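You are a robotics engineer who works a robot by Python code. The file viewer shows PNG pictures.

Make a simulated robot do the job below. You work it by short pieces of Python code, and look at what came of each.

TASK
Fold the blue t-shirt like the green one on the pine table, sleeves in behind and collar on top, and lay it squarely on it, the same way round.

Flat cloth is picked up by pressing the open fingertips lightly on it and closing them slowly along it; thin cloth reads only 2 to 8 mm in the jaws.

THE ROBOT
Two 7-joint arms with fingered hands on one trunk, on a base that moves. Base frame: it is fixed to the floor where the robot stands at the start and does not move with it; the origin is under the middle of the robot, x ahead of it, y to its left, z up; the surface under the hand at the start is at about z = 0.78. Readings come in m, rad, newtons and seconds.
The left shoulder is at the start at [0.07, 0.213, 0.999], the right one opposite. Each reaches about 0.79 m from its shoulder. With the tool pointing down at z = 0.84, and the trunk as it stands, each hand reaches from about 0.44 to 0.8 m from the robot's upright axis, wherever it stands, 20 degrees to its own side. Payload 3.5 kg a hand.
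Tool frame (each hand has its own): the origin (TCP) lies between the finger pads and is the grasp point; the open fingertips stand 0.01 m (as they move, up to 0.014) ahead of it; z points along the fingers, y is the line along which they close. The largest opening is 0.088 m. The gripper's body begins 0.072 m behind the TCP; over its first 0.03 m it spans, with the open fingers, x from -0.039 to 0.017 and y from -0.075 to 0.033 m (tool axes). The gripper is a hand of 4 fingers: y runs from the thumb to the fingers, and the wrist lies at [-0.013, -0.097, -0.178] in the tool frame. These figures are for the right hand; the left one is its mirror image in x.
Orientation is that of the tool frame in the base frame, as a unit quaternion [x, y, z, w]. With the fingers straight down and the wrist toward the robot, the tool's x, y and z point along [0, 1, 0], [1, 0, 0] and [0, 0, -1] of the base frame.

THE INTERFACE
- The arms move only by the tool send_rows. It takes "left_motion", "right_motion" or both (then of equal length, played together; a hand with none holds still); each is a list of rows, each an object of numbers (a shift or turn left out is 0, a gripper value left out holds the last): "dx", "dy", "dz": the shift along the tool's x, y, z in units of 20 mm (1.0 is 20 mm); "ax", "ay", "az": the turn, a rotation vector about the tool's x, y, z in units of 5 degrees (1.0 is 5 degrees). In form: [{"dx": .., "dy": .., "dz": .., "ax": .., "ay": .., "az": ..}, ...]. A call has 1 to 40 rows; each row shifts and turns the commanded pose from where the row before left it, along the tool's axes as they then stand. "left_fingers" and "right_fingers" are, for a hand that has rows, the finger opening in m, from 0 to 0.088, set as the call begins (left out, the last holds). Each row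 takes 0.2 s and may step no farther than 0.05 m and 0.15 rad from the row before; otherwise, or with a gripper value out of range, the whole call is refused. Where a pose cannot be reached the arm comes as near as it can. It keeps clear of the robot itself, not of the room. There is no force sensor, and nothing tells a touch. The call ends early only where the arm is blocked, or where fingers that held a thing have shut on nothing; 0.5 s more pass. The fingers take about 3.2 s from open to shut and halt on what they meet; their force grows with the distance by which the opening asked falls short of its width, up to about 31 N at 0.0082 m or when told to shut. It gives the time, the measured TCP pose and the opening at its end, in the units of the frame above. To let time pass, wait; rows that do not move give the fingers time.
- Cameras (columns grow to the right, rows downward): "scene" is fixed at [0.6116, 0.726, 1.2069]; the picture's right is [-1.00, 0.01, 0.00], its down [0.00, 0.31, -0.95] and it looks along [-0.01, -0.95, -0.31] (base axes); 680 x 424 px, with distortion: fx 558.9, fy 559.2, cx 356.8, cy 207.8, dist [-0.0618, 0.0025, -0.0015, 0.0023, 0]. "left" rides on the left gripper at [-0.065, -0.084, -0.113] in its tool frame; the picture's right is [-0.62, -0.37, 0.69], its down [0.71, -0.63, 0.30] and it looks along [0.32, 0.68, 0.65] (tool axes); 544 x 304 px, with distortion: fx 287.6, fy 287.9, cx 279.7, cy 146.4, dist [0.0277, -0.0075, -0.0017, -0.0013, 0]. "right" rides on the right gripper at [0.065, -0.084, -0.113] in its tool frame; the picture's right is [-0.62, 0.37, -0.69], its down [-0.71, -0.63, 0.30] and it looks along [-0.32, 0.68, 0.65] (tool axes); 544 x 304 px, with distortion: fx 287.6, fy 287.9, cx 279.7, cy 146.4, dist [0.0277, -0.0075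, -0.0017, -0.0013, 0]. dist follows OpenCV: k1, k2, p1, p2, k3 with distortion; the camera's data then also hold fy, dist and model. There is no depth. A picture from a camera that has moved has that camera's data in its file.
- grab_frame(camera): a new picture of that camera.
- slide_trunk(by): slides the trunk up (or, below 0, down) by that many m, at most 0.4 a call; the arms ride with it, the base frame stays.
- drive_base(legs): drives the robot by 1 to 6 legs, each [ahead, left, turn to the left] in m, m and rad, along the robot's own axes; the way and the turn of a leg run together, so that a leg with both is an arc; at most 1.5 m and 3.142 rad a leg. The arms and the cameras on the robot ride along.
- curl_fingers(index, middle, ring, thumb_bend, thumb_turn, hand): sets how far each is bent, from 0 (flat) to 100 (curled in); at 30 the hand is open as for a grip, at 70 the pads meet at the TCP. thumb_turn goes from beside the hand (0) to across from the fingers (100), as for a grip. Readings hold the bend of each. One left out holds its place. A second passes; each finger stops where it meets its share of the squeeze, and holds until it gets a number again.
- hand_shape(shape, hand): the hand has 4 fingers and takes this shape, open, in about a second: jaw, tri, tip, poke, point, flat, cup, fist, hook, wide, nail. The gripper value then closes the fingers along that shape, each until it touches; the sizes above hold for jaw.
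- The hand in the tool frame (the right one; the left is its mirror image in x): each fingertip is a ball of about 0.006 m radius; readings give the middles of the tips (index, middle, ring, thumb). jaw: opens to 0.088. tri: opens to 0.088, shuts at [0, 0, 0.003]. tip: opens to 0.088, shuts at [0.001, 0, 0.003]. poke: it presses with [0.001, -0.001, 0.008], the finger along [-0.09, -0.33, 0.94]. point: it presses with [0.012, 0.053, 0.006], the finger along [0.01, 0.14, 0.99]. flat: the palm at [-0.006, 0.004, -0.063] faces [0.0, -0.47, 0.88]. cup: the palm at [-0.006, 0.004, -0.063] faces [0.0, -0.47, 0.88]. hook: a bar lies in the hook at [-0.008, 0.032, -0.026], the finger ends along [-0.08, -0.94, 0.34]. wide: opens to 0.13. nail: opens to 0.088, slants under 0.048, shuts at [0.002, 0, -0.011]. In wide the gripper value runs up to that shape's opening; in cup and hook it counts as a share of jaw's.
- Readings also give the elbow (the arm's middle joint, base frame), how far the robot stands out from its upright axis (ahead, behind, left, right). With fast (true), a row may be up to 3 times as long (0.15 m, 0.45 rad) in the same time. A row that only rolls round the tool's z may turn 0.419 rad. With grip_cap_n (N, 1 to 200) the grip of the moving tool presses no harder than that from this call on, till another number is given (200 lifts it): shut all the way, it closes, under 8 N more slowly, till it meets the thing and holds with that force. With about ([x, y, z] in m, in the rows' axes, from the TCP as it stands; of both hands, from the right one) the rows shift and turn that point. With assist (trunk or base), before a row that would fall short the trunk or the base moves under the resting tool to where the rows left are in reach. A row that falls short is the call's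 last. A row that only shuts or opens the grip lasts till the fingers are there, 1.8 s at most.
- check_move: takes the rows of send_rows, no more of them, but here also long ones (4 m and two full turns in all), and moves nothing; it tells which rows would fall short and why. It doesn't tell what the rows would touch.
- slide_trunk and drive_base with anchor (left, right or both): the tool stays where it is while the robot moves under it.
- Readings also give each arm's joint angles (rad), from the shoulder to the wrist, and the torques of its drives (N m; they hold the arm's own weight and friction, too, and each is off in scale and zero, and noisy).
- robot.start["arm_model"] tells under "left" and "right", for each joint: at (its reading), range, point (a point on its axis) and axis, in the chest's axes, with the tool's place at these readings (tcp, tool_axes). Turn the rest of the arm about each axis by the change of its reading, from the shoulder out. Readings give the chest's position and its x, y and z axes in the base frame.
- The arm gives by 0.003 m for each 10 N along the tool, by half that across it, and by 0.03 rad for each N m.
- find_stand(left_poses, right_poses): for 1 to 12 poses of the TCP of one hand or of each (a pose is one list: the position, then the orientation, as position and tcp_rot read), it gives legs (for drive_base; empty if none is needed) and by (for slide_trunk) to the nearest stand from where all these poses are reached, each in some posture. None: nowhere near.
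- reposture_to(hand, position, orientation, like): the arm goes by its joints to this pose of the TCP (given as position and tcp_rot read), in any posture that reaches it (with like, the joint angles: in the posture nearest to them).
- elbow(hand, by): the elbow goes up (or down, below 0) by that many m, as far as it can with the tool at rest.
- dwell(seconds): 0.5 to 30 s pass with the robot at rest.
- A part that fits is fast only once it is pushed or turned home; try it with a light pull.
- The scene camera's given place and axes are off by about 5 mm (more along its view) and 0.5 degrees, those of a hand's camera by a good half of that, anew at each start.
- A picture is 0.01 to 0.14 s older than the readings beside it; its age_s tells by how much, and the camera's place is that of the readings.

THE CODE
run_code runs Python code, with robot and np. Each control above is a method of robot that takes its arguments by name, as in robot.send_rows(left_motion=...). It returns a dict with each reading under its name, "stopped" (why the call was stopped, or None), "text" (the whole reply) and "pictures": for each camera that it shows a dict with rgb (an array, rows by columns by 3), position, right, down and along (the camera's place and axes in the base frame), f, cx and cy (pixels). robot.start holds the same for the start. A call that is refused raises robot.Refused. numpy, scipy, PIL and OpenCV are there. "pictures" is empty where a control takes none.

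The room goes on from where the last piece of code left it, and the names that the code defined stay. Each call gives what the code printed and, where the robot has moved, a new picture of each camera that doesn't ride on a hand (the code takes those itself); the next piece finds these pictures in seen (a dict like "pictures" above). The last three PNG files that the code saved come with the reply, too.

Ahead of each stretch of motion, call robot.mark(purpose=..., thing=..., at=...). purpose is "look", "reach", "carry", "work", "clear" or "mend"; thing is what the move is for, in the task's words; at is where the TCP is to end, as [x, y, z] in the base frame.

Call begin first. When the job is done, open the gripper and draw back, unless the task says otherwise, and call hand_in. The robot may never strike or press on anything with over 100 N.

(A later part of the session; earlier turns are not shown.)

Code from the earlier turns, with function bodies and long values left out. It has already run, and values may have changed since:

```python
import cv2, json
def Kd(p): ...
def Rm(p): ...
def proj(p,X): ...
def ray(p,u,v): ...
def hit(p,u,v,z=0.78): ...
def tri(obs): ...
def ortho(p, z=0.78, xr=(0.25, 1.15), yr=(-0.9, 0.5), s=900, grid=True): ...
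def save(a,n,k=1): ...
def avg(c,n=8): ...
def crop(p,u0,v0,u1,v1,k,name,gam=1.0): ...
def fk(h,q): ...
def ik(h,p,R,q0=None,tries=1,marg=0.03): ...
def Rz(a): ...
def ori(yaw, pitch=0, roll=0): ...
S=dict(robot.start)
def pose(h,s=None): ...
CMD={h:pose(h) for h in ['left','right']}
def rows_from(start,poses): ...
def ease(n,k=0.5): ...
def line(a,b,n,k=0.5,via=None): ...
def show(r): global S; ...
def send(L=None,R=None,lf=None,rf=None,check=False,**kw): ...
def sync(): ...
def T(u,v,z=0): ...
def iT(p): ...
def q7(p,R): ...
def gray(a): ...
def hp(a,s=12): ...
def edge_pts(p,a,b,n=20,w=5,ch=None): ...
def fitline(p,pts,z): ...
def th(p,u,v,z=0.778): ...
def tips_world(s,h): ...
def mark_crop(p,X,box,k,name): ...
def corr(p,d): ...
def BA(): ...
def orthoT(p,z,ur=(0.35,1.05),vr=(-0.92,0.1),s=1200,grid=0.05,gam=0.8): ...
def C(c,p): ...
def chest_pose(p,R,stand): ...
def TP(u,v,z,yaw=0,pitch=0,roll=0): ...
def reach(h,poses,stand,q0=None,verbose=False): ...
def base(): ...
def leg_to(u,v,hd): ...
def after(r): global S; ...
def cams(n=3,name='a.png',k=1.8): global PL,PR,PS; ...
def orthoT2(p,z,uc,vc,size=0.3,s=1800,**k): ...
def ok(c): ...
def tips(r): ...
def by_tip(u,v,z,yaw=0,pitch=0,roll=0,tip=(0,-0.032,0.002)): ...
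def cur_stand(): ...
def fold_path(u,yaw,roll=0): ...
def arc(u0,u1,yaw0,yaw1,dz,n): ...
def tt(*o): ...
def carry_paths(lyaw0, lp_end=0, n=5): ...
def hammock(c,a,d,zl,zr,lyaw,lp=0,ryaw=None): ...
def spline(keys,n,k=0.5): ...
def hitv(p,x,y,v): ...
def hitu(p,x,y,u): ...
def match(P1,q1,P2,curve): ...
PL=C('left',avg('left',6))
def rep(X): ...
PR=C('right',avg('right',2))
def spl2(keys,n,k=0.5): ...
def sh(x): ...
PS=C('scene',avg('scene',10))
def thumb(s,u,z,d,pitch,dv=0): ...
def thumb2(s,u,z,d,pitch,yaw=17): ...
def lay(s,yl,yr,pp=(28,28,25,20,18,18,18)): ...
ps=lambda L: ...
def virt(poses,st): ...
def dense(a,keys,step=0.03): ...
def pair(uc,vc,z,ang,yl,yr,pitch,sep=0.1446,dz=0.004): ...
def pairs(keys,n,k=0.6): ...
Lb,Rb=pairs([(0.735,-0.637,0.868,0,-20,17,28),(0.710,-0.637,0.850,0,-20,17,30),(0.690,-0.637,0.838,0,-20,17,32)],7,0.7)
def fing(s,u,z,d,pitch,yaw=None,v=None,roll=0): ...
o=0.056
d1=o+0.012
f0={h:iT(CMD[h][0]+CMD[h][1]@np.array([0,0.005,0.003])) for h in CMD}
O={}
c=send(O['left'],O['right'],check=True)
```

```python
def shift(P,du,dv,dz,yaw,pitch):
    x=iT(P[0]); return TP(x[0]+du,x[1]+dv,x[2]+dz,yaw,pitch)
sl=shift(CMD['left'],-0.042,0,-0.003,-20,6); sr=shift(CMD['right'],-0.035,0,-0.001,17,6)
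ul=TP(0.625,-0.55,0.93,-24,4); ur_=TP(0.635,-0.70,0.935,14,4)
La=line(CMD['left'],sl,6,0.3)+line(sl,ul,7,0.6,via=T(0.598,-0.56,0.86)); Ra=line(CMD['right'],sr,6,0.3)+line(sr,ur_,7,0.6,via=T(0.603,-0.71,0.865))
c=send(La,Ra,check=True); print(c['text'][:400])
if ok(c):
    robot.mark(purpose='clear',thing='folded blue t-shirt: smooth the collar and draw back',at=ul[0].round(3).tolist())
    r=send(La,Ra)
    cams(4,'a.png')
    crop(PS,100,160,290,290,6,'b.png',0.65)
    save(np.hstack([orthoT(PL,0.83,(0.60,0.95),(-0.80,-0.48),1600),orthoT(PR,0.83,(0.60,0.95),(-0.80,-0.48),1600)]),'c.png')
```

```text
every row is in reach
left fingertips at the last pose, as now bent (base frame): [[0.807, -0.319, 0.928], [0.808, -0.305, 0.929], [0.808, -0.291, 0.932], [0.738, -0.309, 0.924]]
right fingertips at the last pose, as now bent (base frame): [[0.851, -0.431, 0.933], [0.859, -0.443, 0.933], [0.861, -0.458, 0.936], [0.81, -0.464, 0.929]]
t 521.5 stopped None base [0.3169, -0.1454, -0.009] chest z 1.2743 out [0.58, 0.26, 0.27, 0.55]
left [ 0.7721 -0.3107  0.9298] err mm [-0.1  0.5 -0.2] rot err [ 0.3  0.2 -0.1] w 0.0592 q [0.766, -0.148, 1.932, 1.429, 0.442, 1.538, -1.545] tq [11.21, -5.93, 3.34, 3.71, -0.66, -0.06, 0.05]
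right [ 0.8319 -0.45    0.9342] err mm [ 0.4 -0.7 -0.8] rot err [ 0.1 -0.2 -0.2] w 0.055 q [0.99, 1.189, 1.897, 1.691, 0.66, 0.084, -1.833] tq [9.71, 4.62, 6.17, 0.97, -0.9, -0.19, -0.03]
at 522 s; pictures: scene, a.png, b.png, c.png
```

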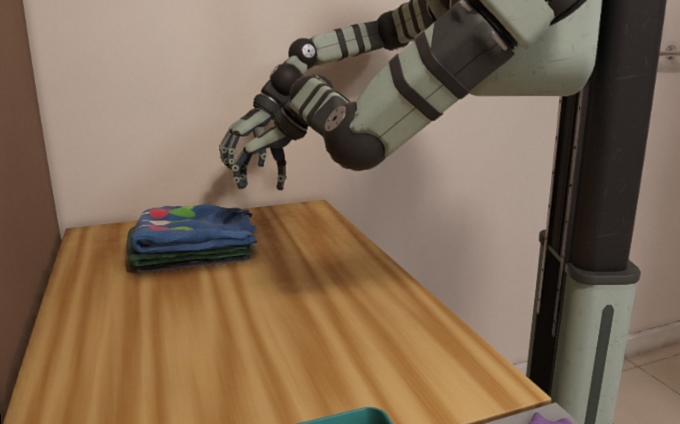

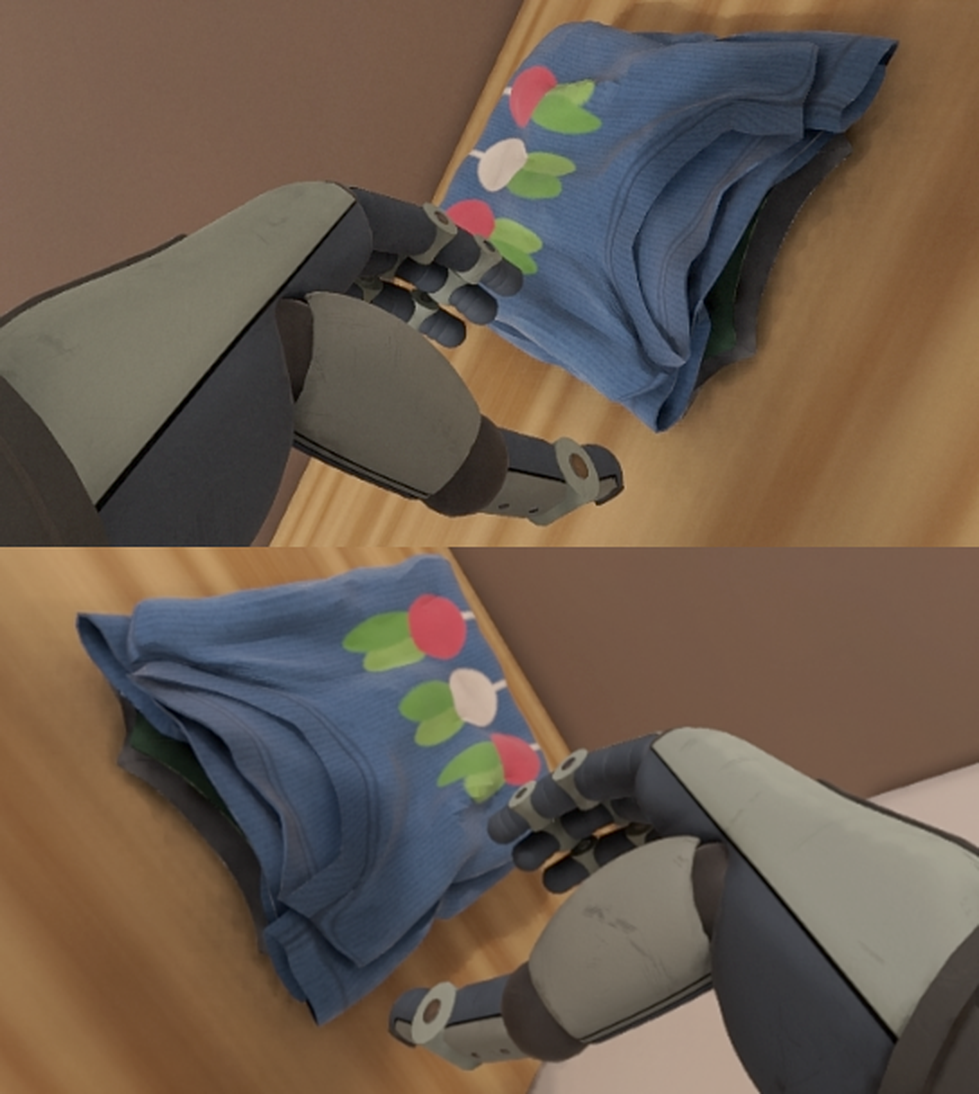

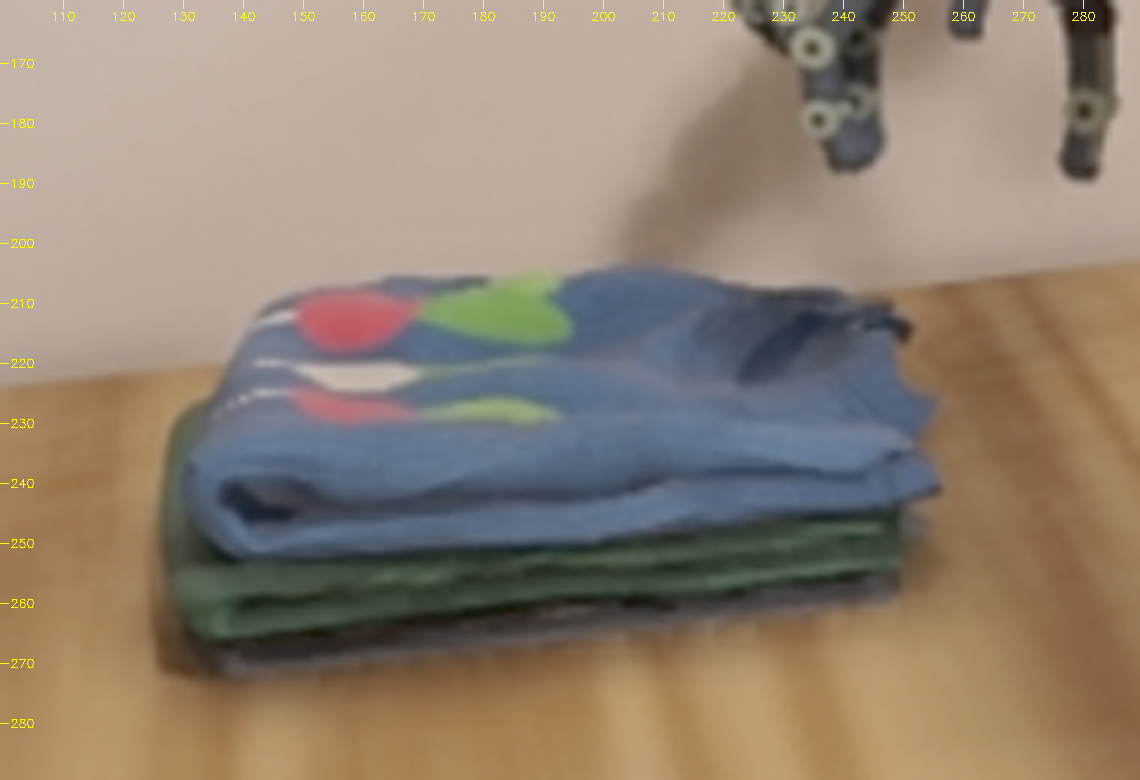

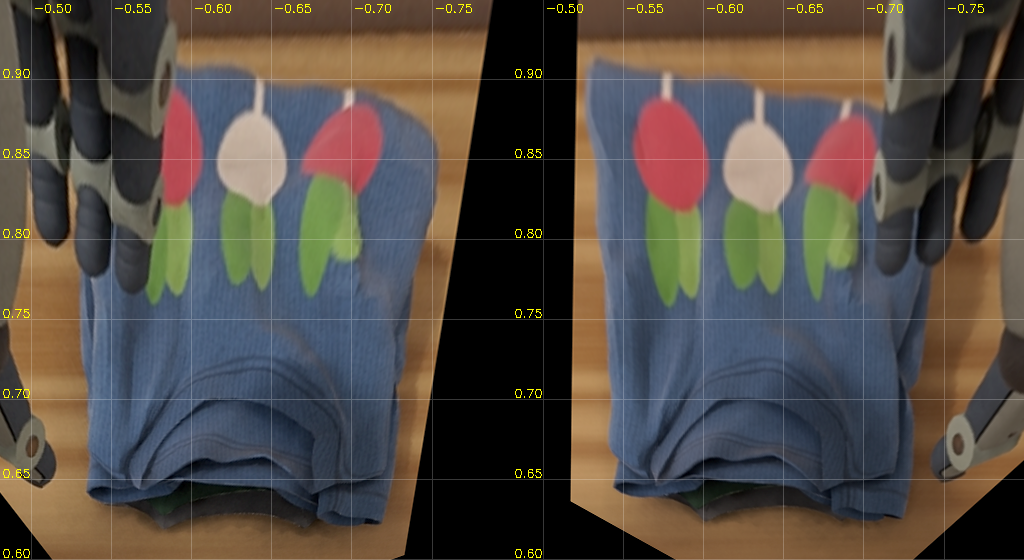

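```python
crop(PL,230,0,520,260,3.6,'a.png',0.7); crop(PR,30,0,320,280,3.6,'b.png',0.7)
P={'L hem':((365.5,240),(43.3,37.2)),'R hem':((498.3,22.8),(177.2,265)),'L collar':((380,202),(72.8,71)),'R collar':((446,74.4),(155,193)),'R shoulder':((453,24),(198,232)),'white root':((265.5,85.5),(275.6,77)),'R red root':((284,51),(295.5,111.5)),'white c':((279,91),(263,84)),'R leaf tip':((334,70),(242,130)),'mid leaf tip R':((319,91),(231,108)),'mid leaf tip L':((312,106),(222,90)),'dark tip L':((418,198),(66,121)),'green tip L':((408,190),(72,112))}
for k,(a,b) in P.items(): print(k,tt((PL,*a),(PR,*b)))
```

```text
L hem (array([ 0.6581, -0.53  ,  0.8041]), array([0.0011, 0.0011]))
R hem (array([ 0.6315, -0.7281,  0.8159]), array([0.0013, 0.0013]))
L collar (array([ 0.6533, -0.5656,  0.8179]), array([0.0014, 0.0014]))
R collar (array([ 0.6376, -0.6718,  0.8394]), array([0.0014, 0.0014]))
R shoulder (array([ 0.6504, -0.715 ,  0.8369]), array([0.0002, 0.0002]))
white root (array([ 0.8557, -0.636 ,  0.8456]), array([0.0015, 0.0015]))
R red root (array([ 0.8508, -0.6864,  0.8466]), array([0.0007, 0.0007]))
white c (array([ 0.8372, -0.6358,  0.8352]), array([0.0009, 0.0009]))
R leaf tip (array([ 0.7516, -0.6685,  0.8401]), array([0.0001, 0.0001]))
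mid leaf tip R (array([ 0.7591, -0.6436,  0.8385]), array([0.0011, 0.0011]))
mid leaf tip L (array([ 0.7551, -0.6246,  0.8431]), array([0.0002, 0.0002]))
dark tip L (array([ 0.6516, -0.5836,  0.7661]), array([0.0011, 0.0011]))
green tip L (array([ 0.649 , -0.5854,  0.7914]), array([0.0002, 0.0002]))
at 522 s; pictures: a.png, b.png
```

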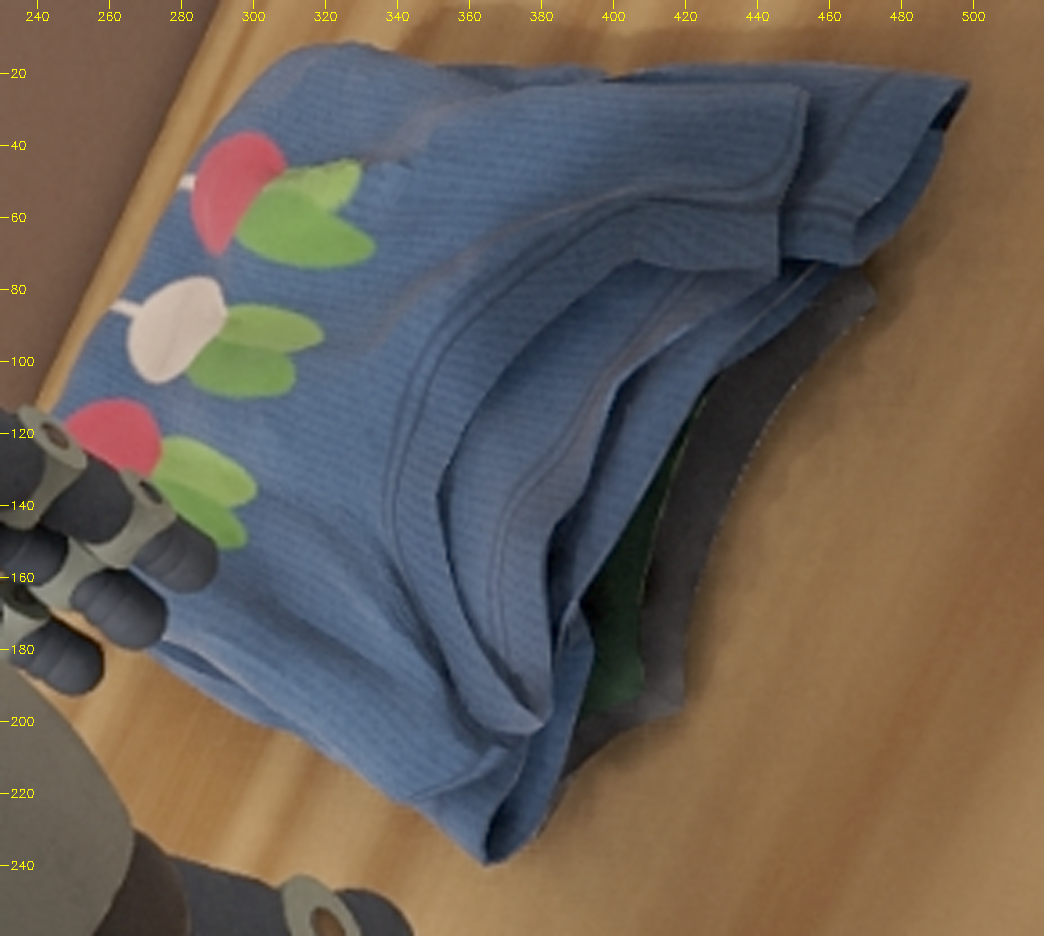

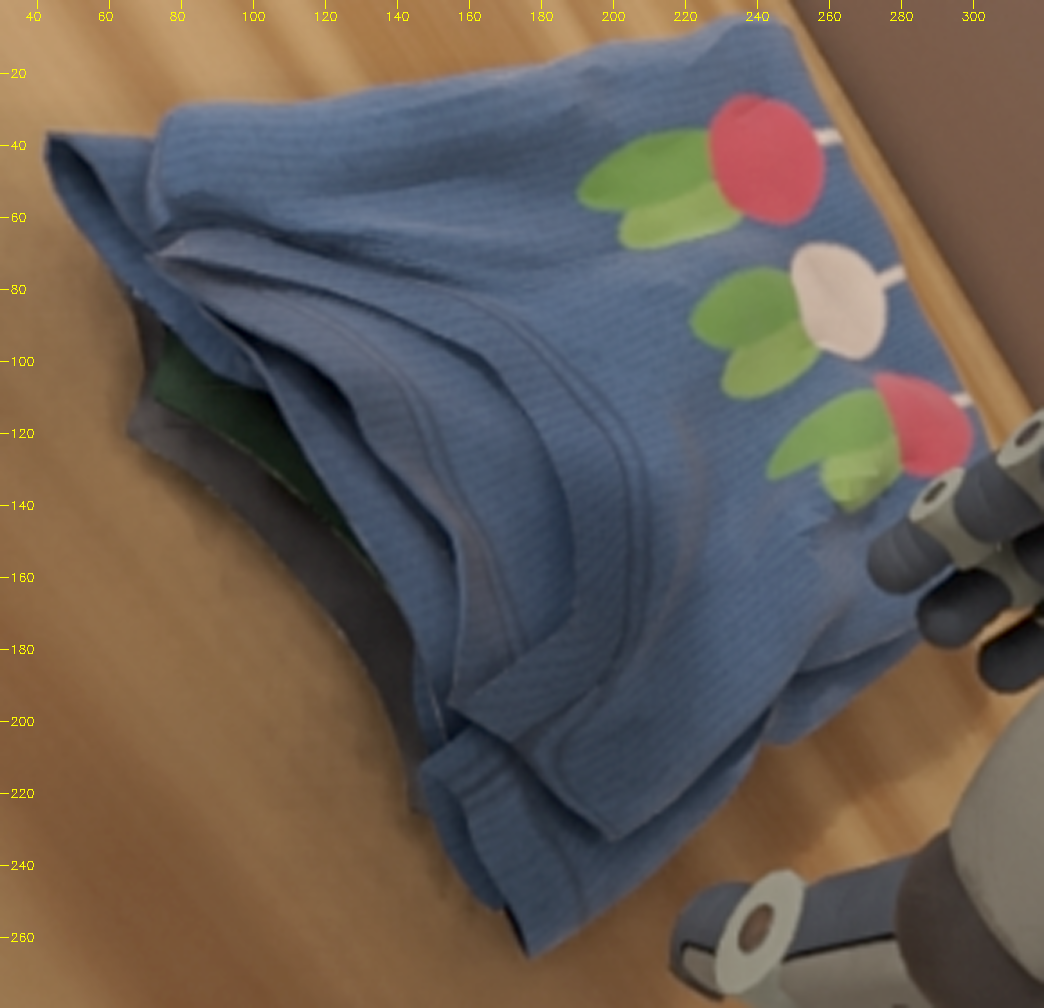

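```python
ur=(0.58,0.95); vr=(-0.80,-0.47); s=1500
ims=[]
for Pc,z in ((PL,0.838),(PR,0.838)):
    im=orthoT(Pc,z,ur,vr,s,gam=0.7).copy()
    pts=np.array([[(vr[1]-v)*s,(ur[1]-u)*s] for u,v in [(0.647,-0.538),(0.888,-0.538),(0.888,-0.737),(0.647,-0.737)]],np.int32)
    cv2.polylines(im,[pts],True,(0,255,0),1); ims.append(im)
save(np.hstack(ims),'a.png')
crop(PR,200,130,320,250,8,'b.png',0.55)
st=C('scene',robot.start['pictures']['scene'])
a=st['rgb'][190:285,105:275]; b=PS['rgb'][190:285,105:275]
save((255*(np.vstack([a,b])/255.)**0.65).astype(np.uint8),'c.png',6)
print('elbows',iT(S['left_elbow']).round(3),iT(S['right_elbow']).round(3))
print('fold L',iT(hit(PS,131,240,0.832)).round(3),'fold R',iT(hit(PS,140,214,0.832)).round(3))
```

```text
elbows [ 0.558 -0.204  1.074] [ 0.265 -0.756  1.208]
fold L [ 0.88  -0.578  0.832] fold R [ 0.865 -0.737  0.832]
at 522 s; pictures: a.png, b.png, c.png
```

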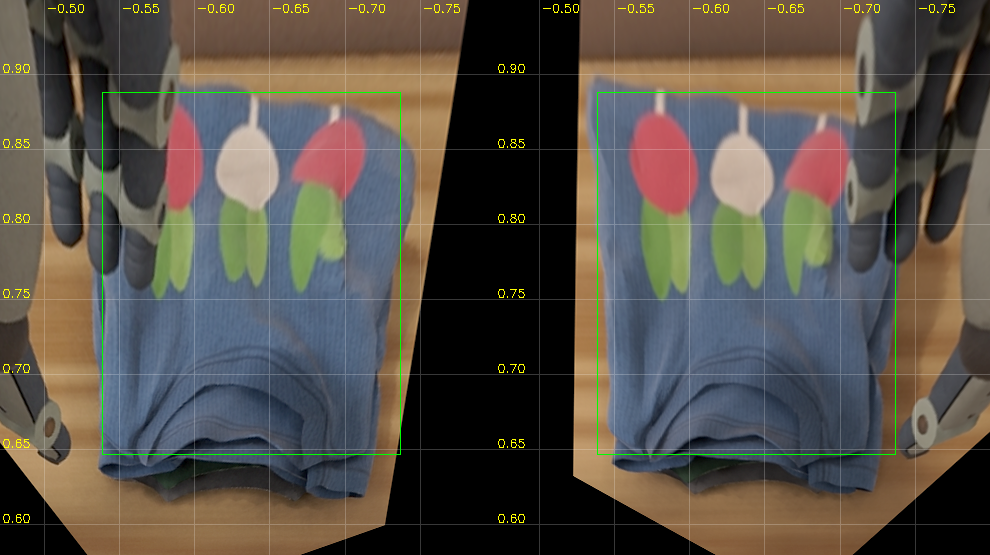

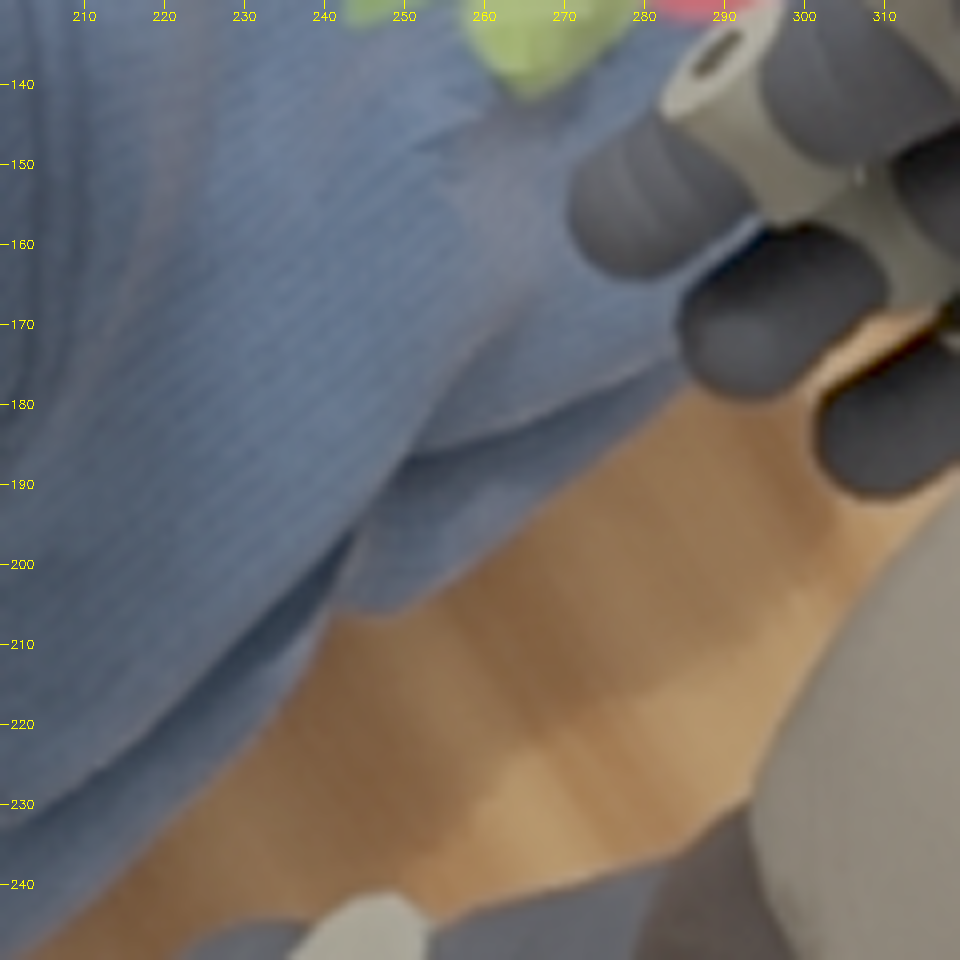

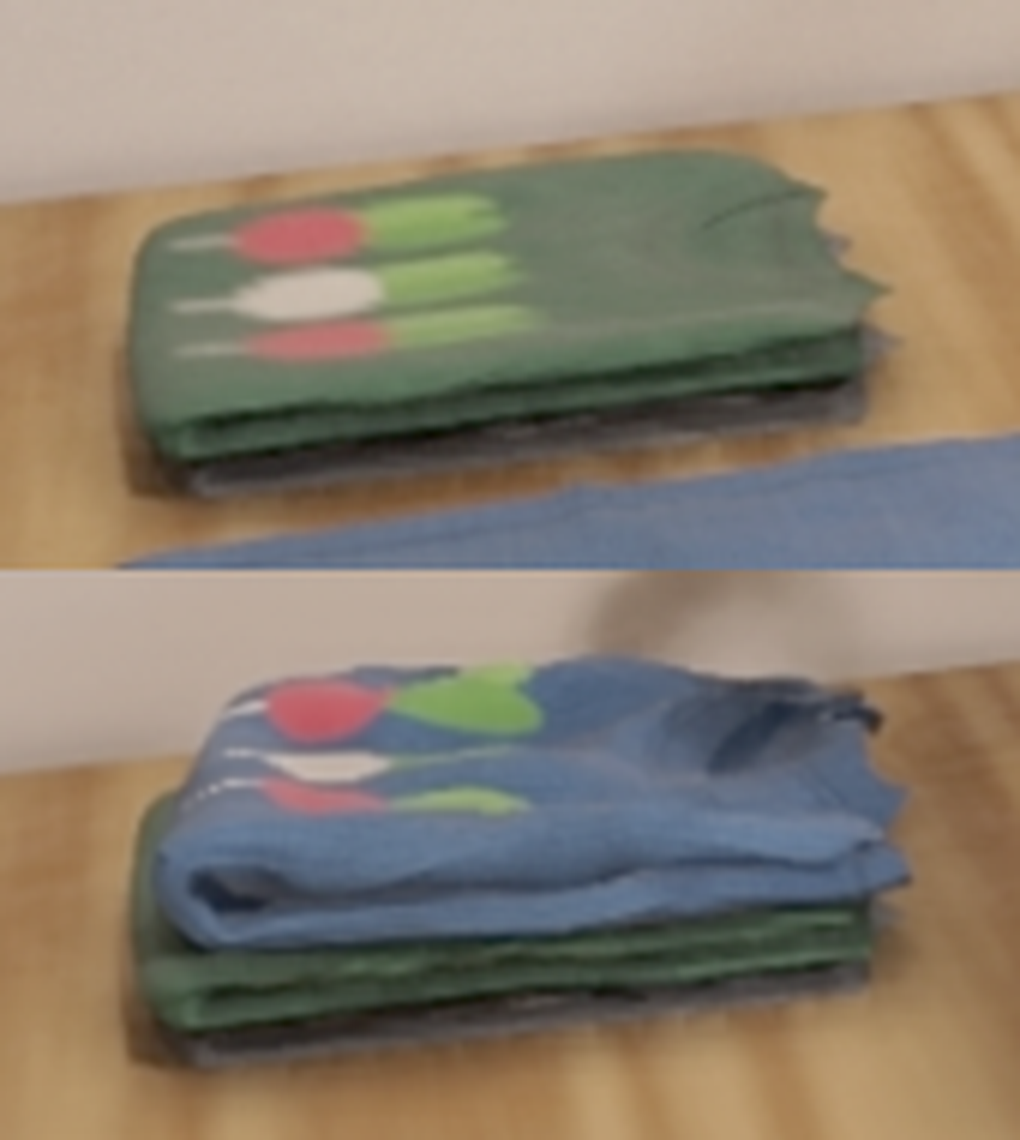

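```python
robot.mark(purpose='clear',thing='folded blue t-shirt',at=(pose('left')[0]+np.array([-0.12,0,0])).round(3).tolist())
r=robot.drive_base(legs=[[-0.12,0,0]]); after(r); print(r['stopped'])
cams(4,'a.png')
crop(PS,100,170,290,290,6,'b.png',0.65)
save(np.vstack([st['rgb'],PS['rgb']]),'c.png',1.4)
```

```text
t 523.4 stopped None base [0.1965, -0.1507, -0.006] chest z 1.2743 out [0.58, 0.26, 0.27, 0.55]
left [ 0.6528 -0.3096  0.9298] err mm [0. 0. 0.] rot err [0. 0. 0.] w 0.0592 q [0.768, -0.148, 1.932, 1.426, 0.442, 1.536, -1.545] tq [11.09, -6.25, 3.92, 3.9, -0.58, -0.12, -0.06]
right [ 0.7115 -0.4492  0.9341] err mm [0. 0. 0.] rot err [0. 0. 0.] w 0.055 q [0.995, 1.185, 1.895, 1.684, 0.668, 0.079, -1.831] tq [10.67, 4.3, 5.94, 1.02, -0.76, -0.19, -0.05]
base in table frame [ 0.135 -0.207  0.   ] -19.74377467707849
None
at 523 s; pictures: scene, a.png, b.png, c.png
```

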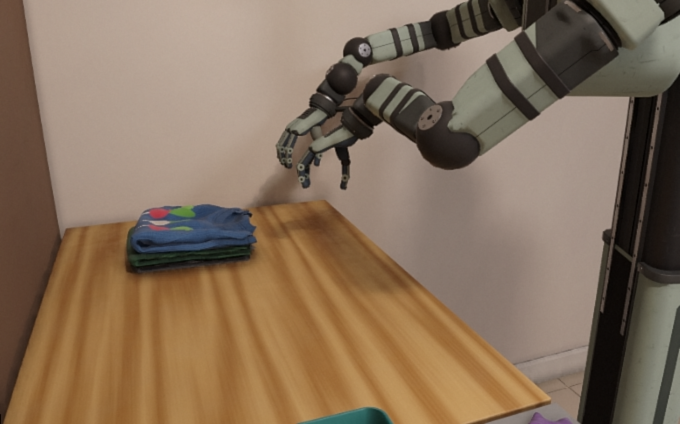

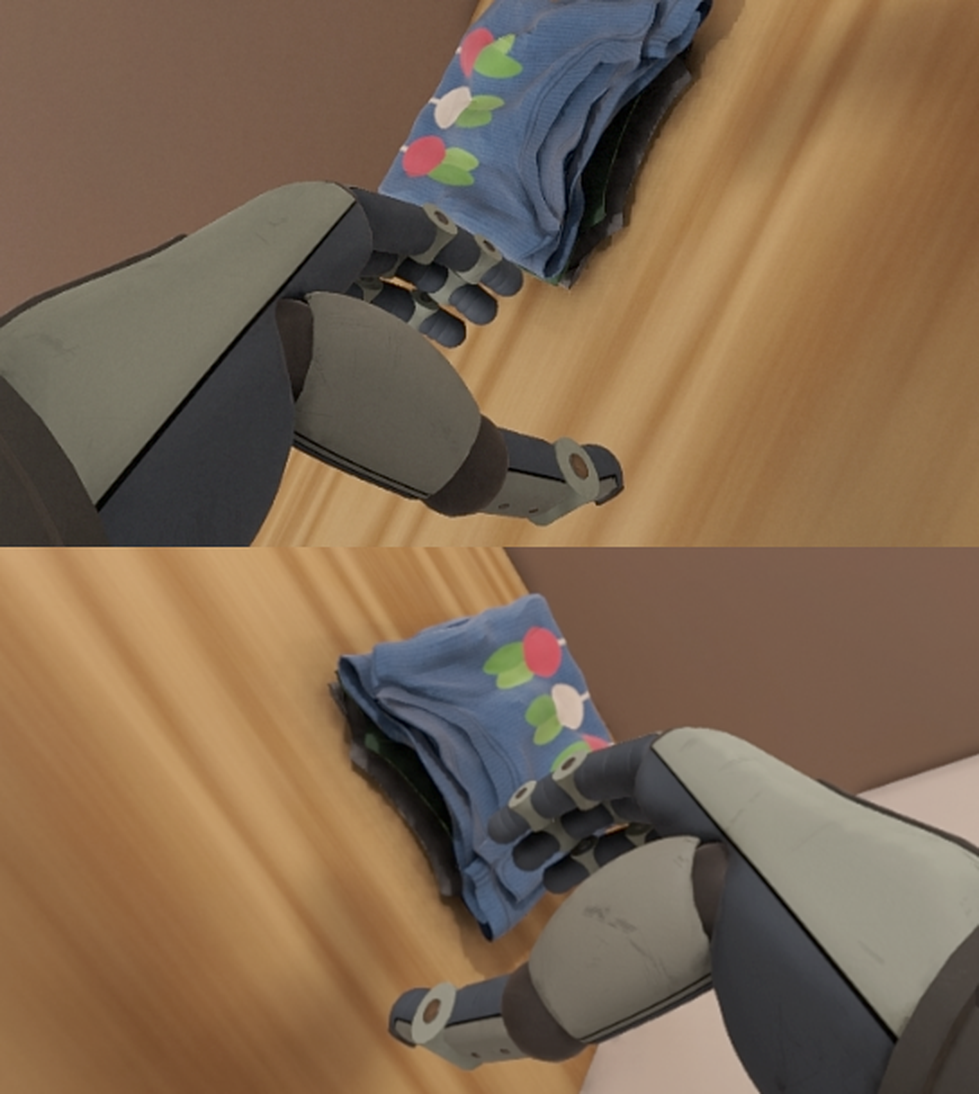

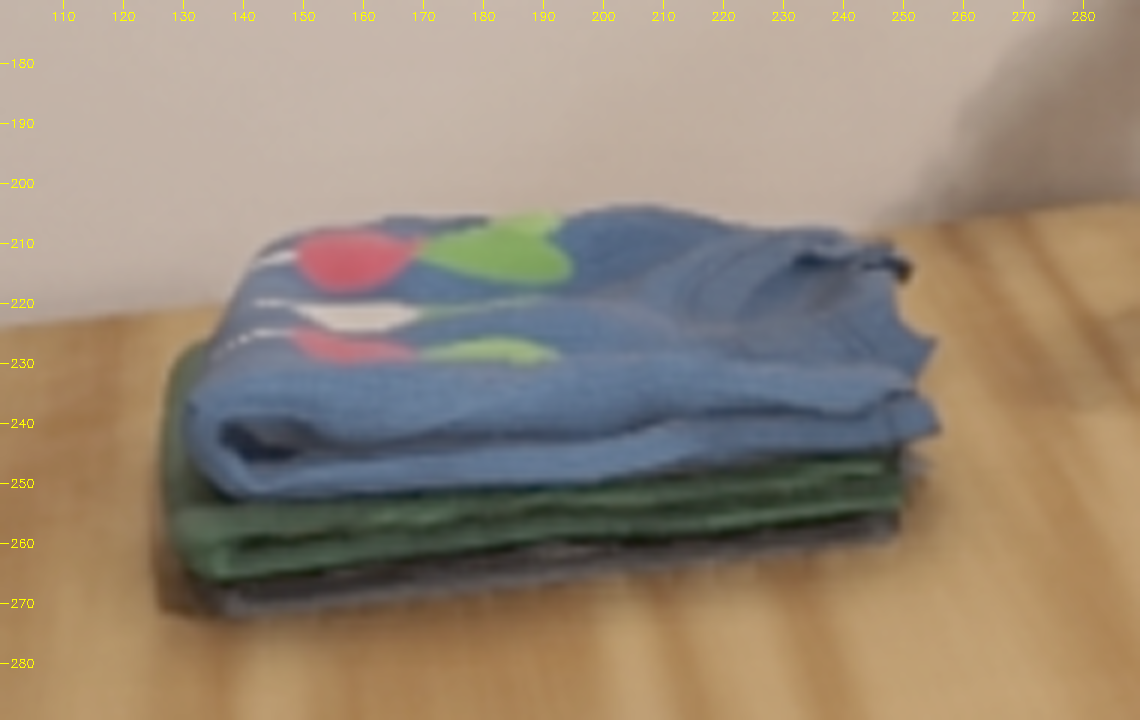

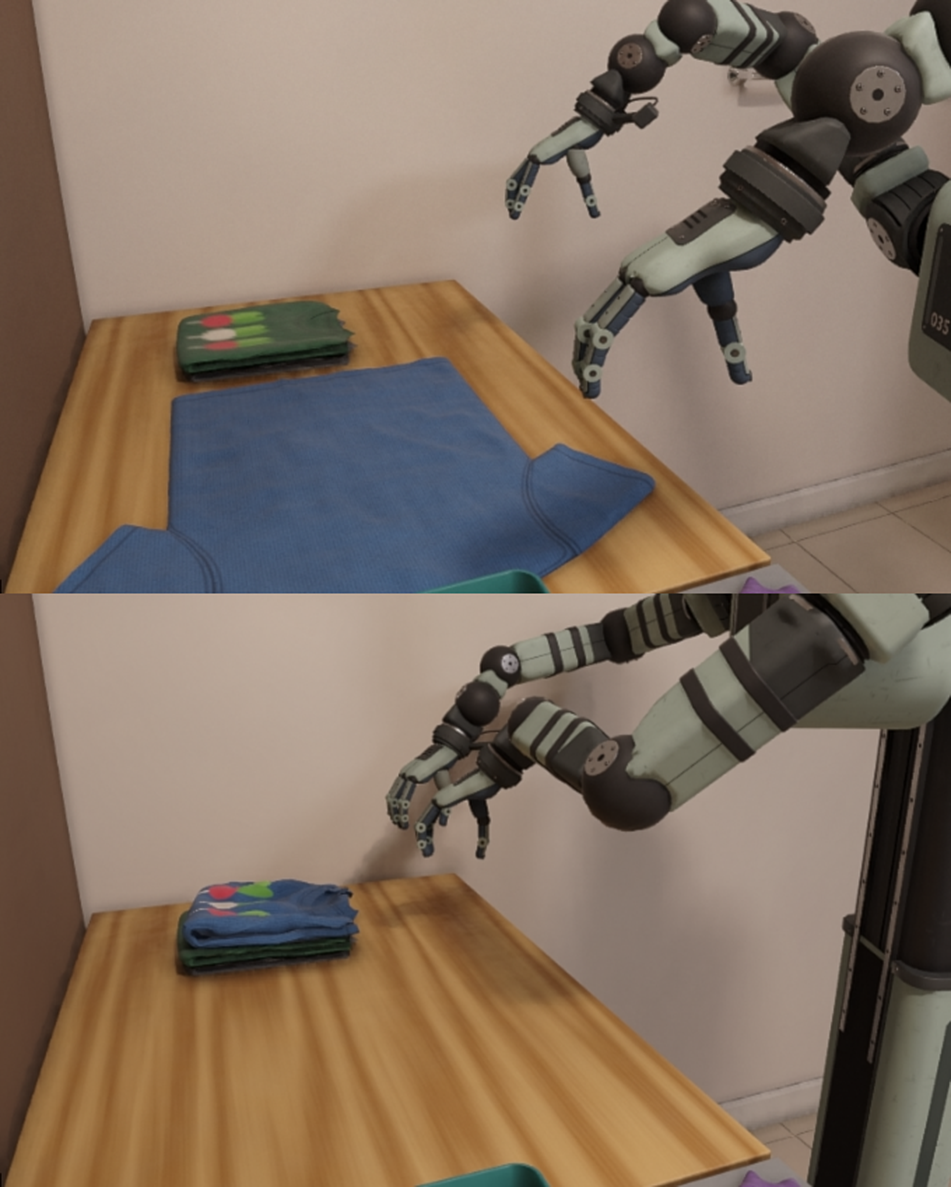

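Request:
hand_in()

```text
Handed in.
```

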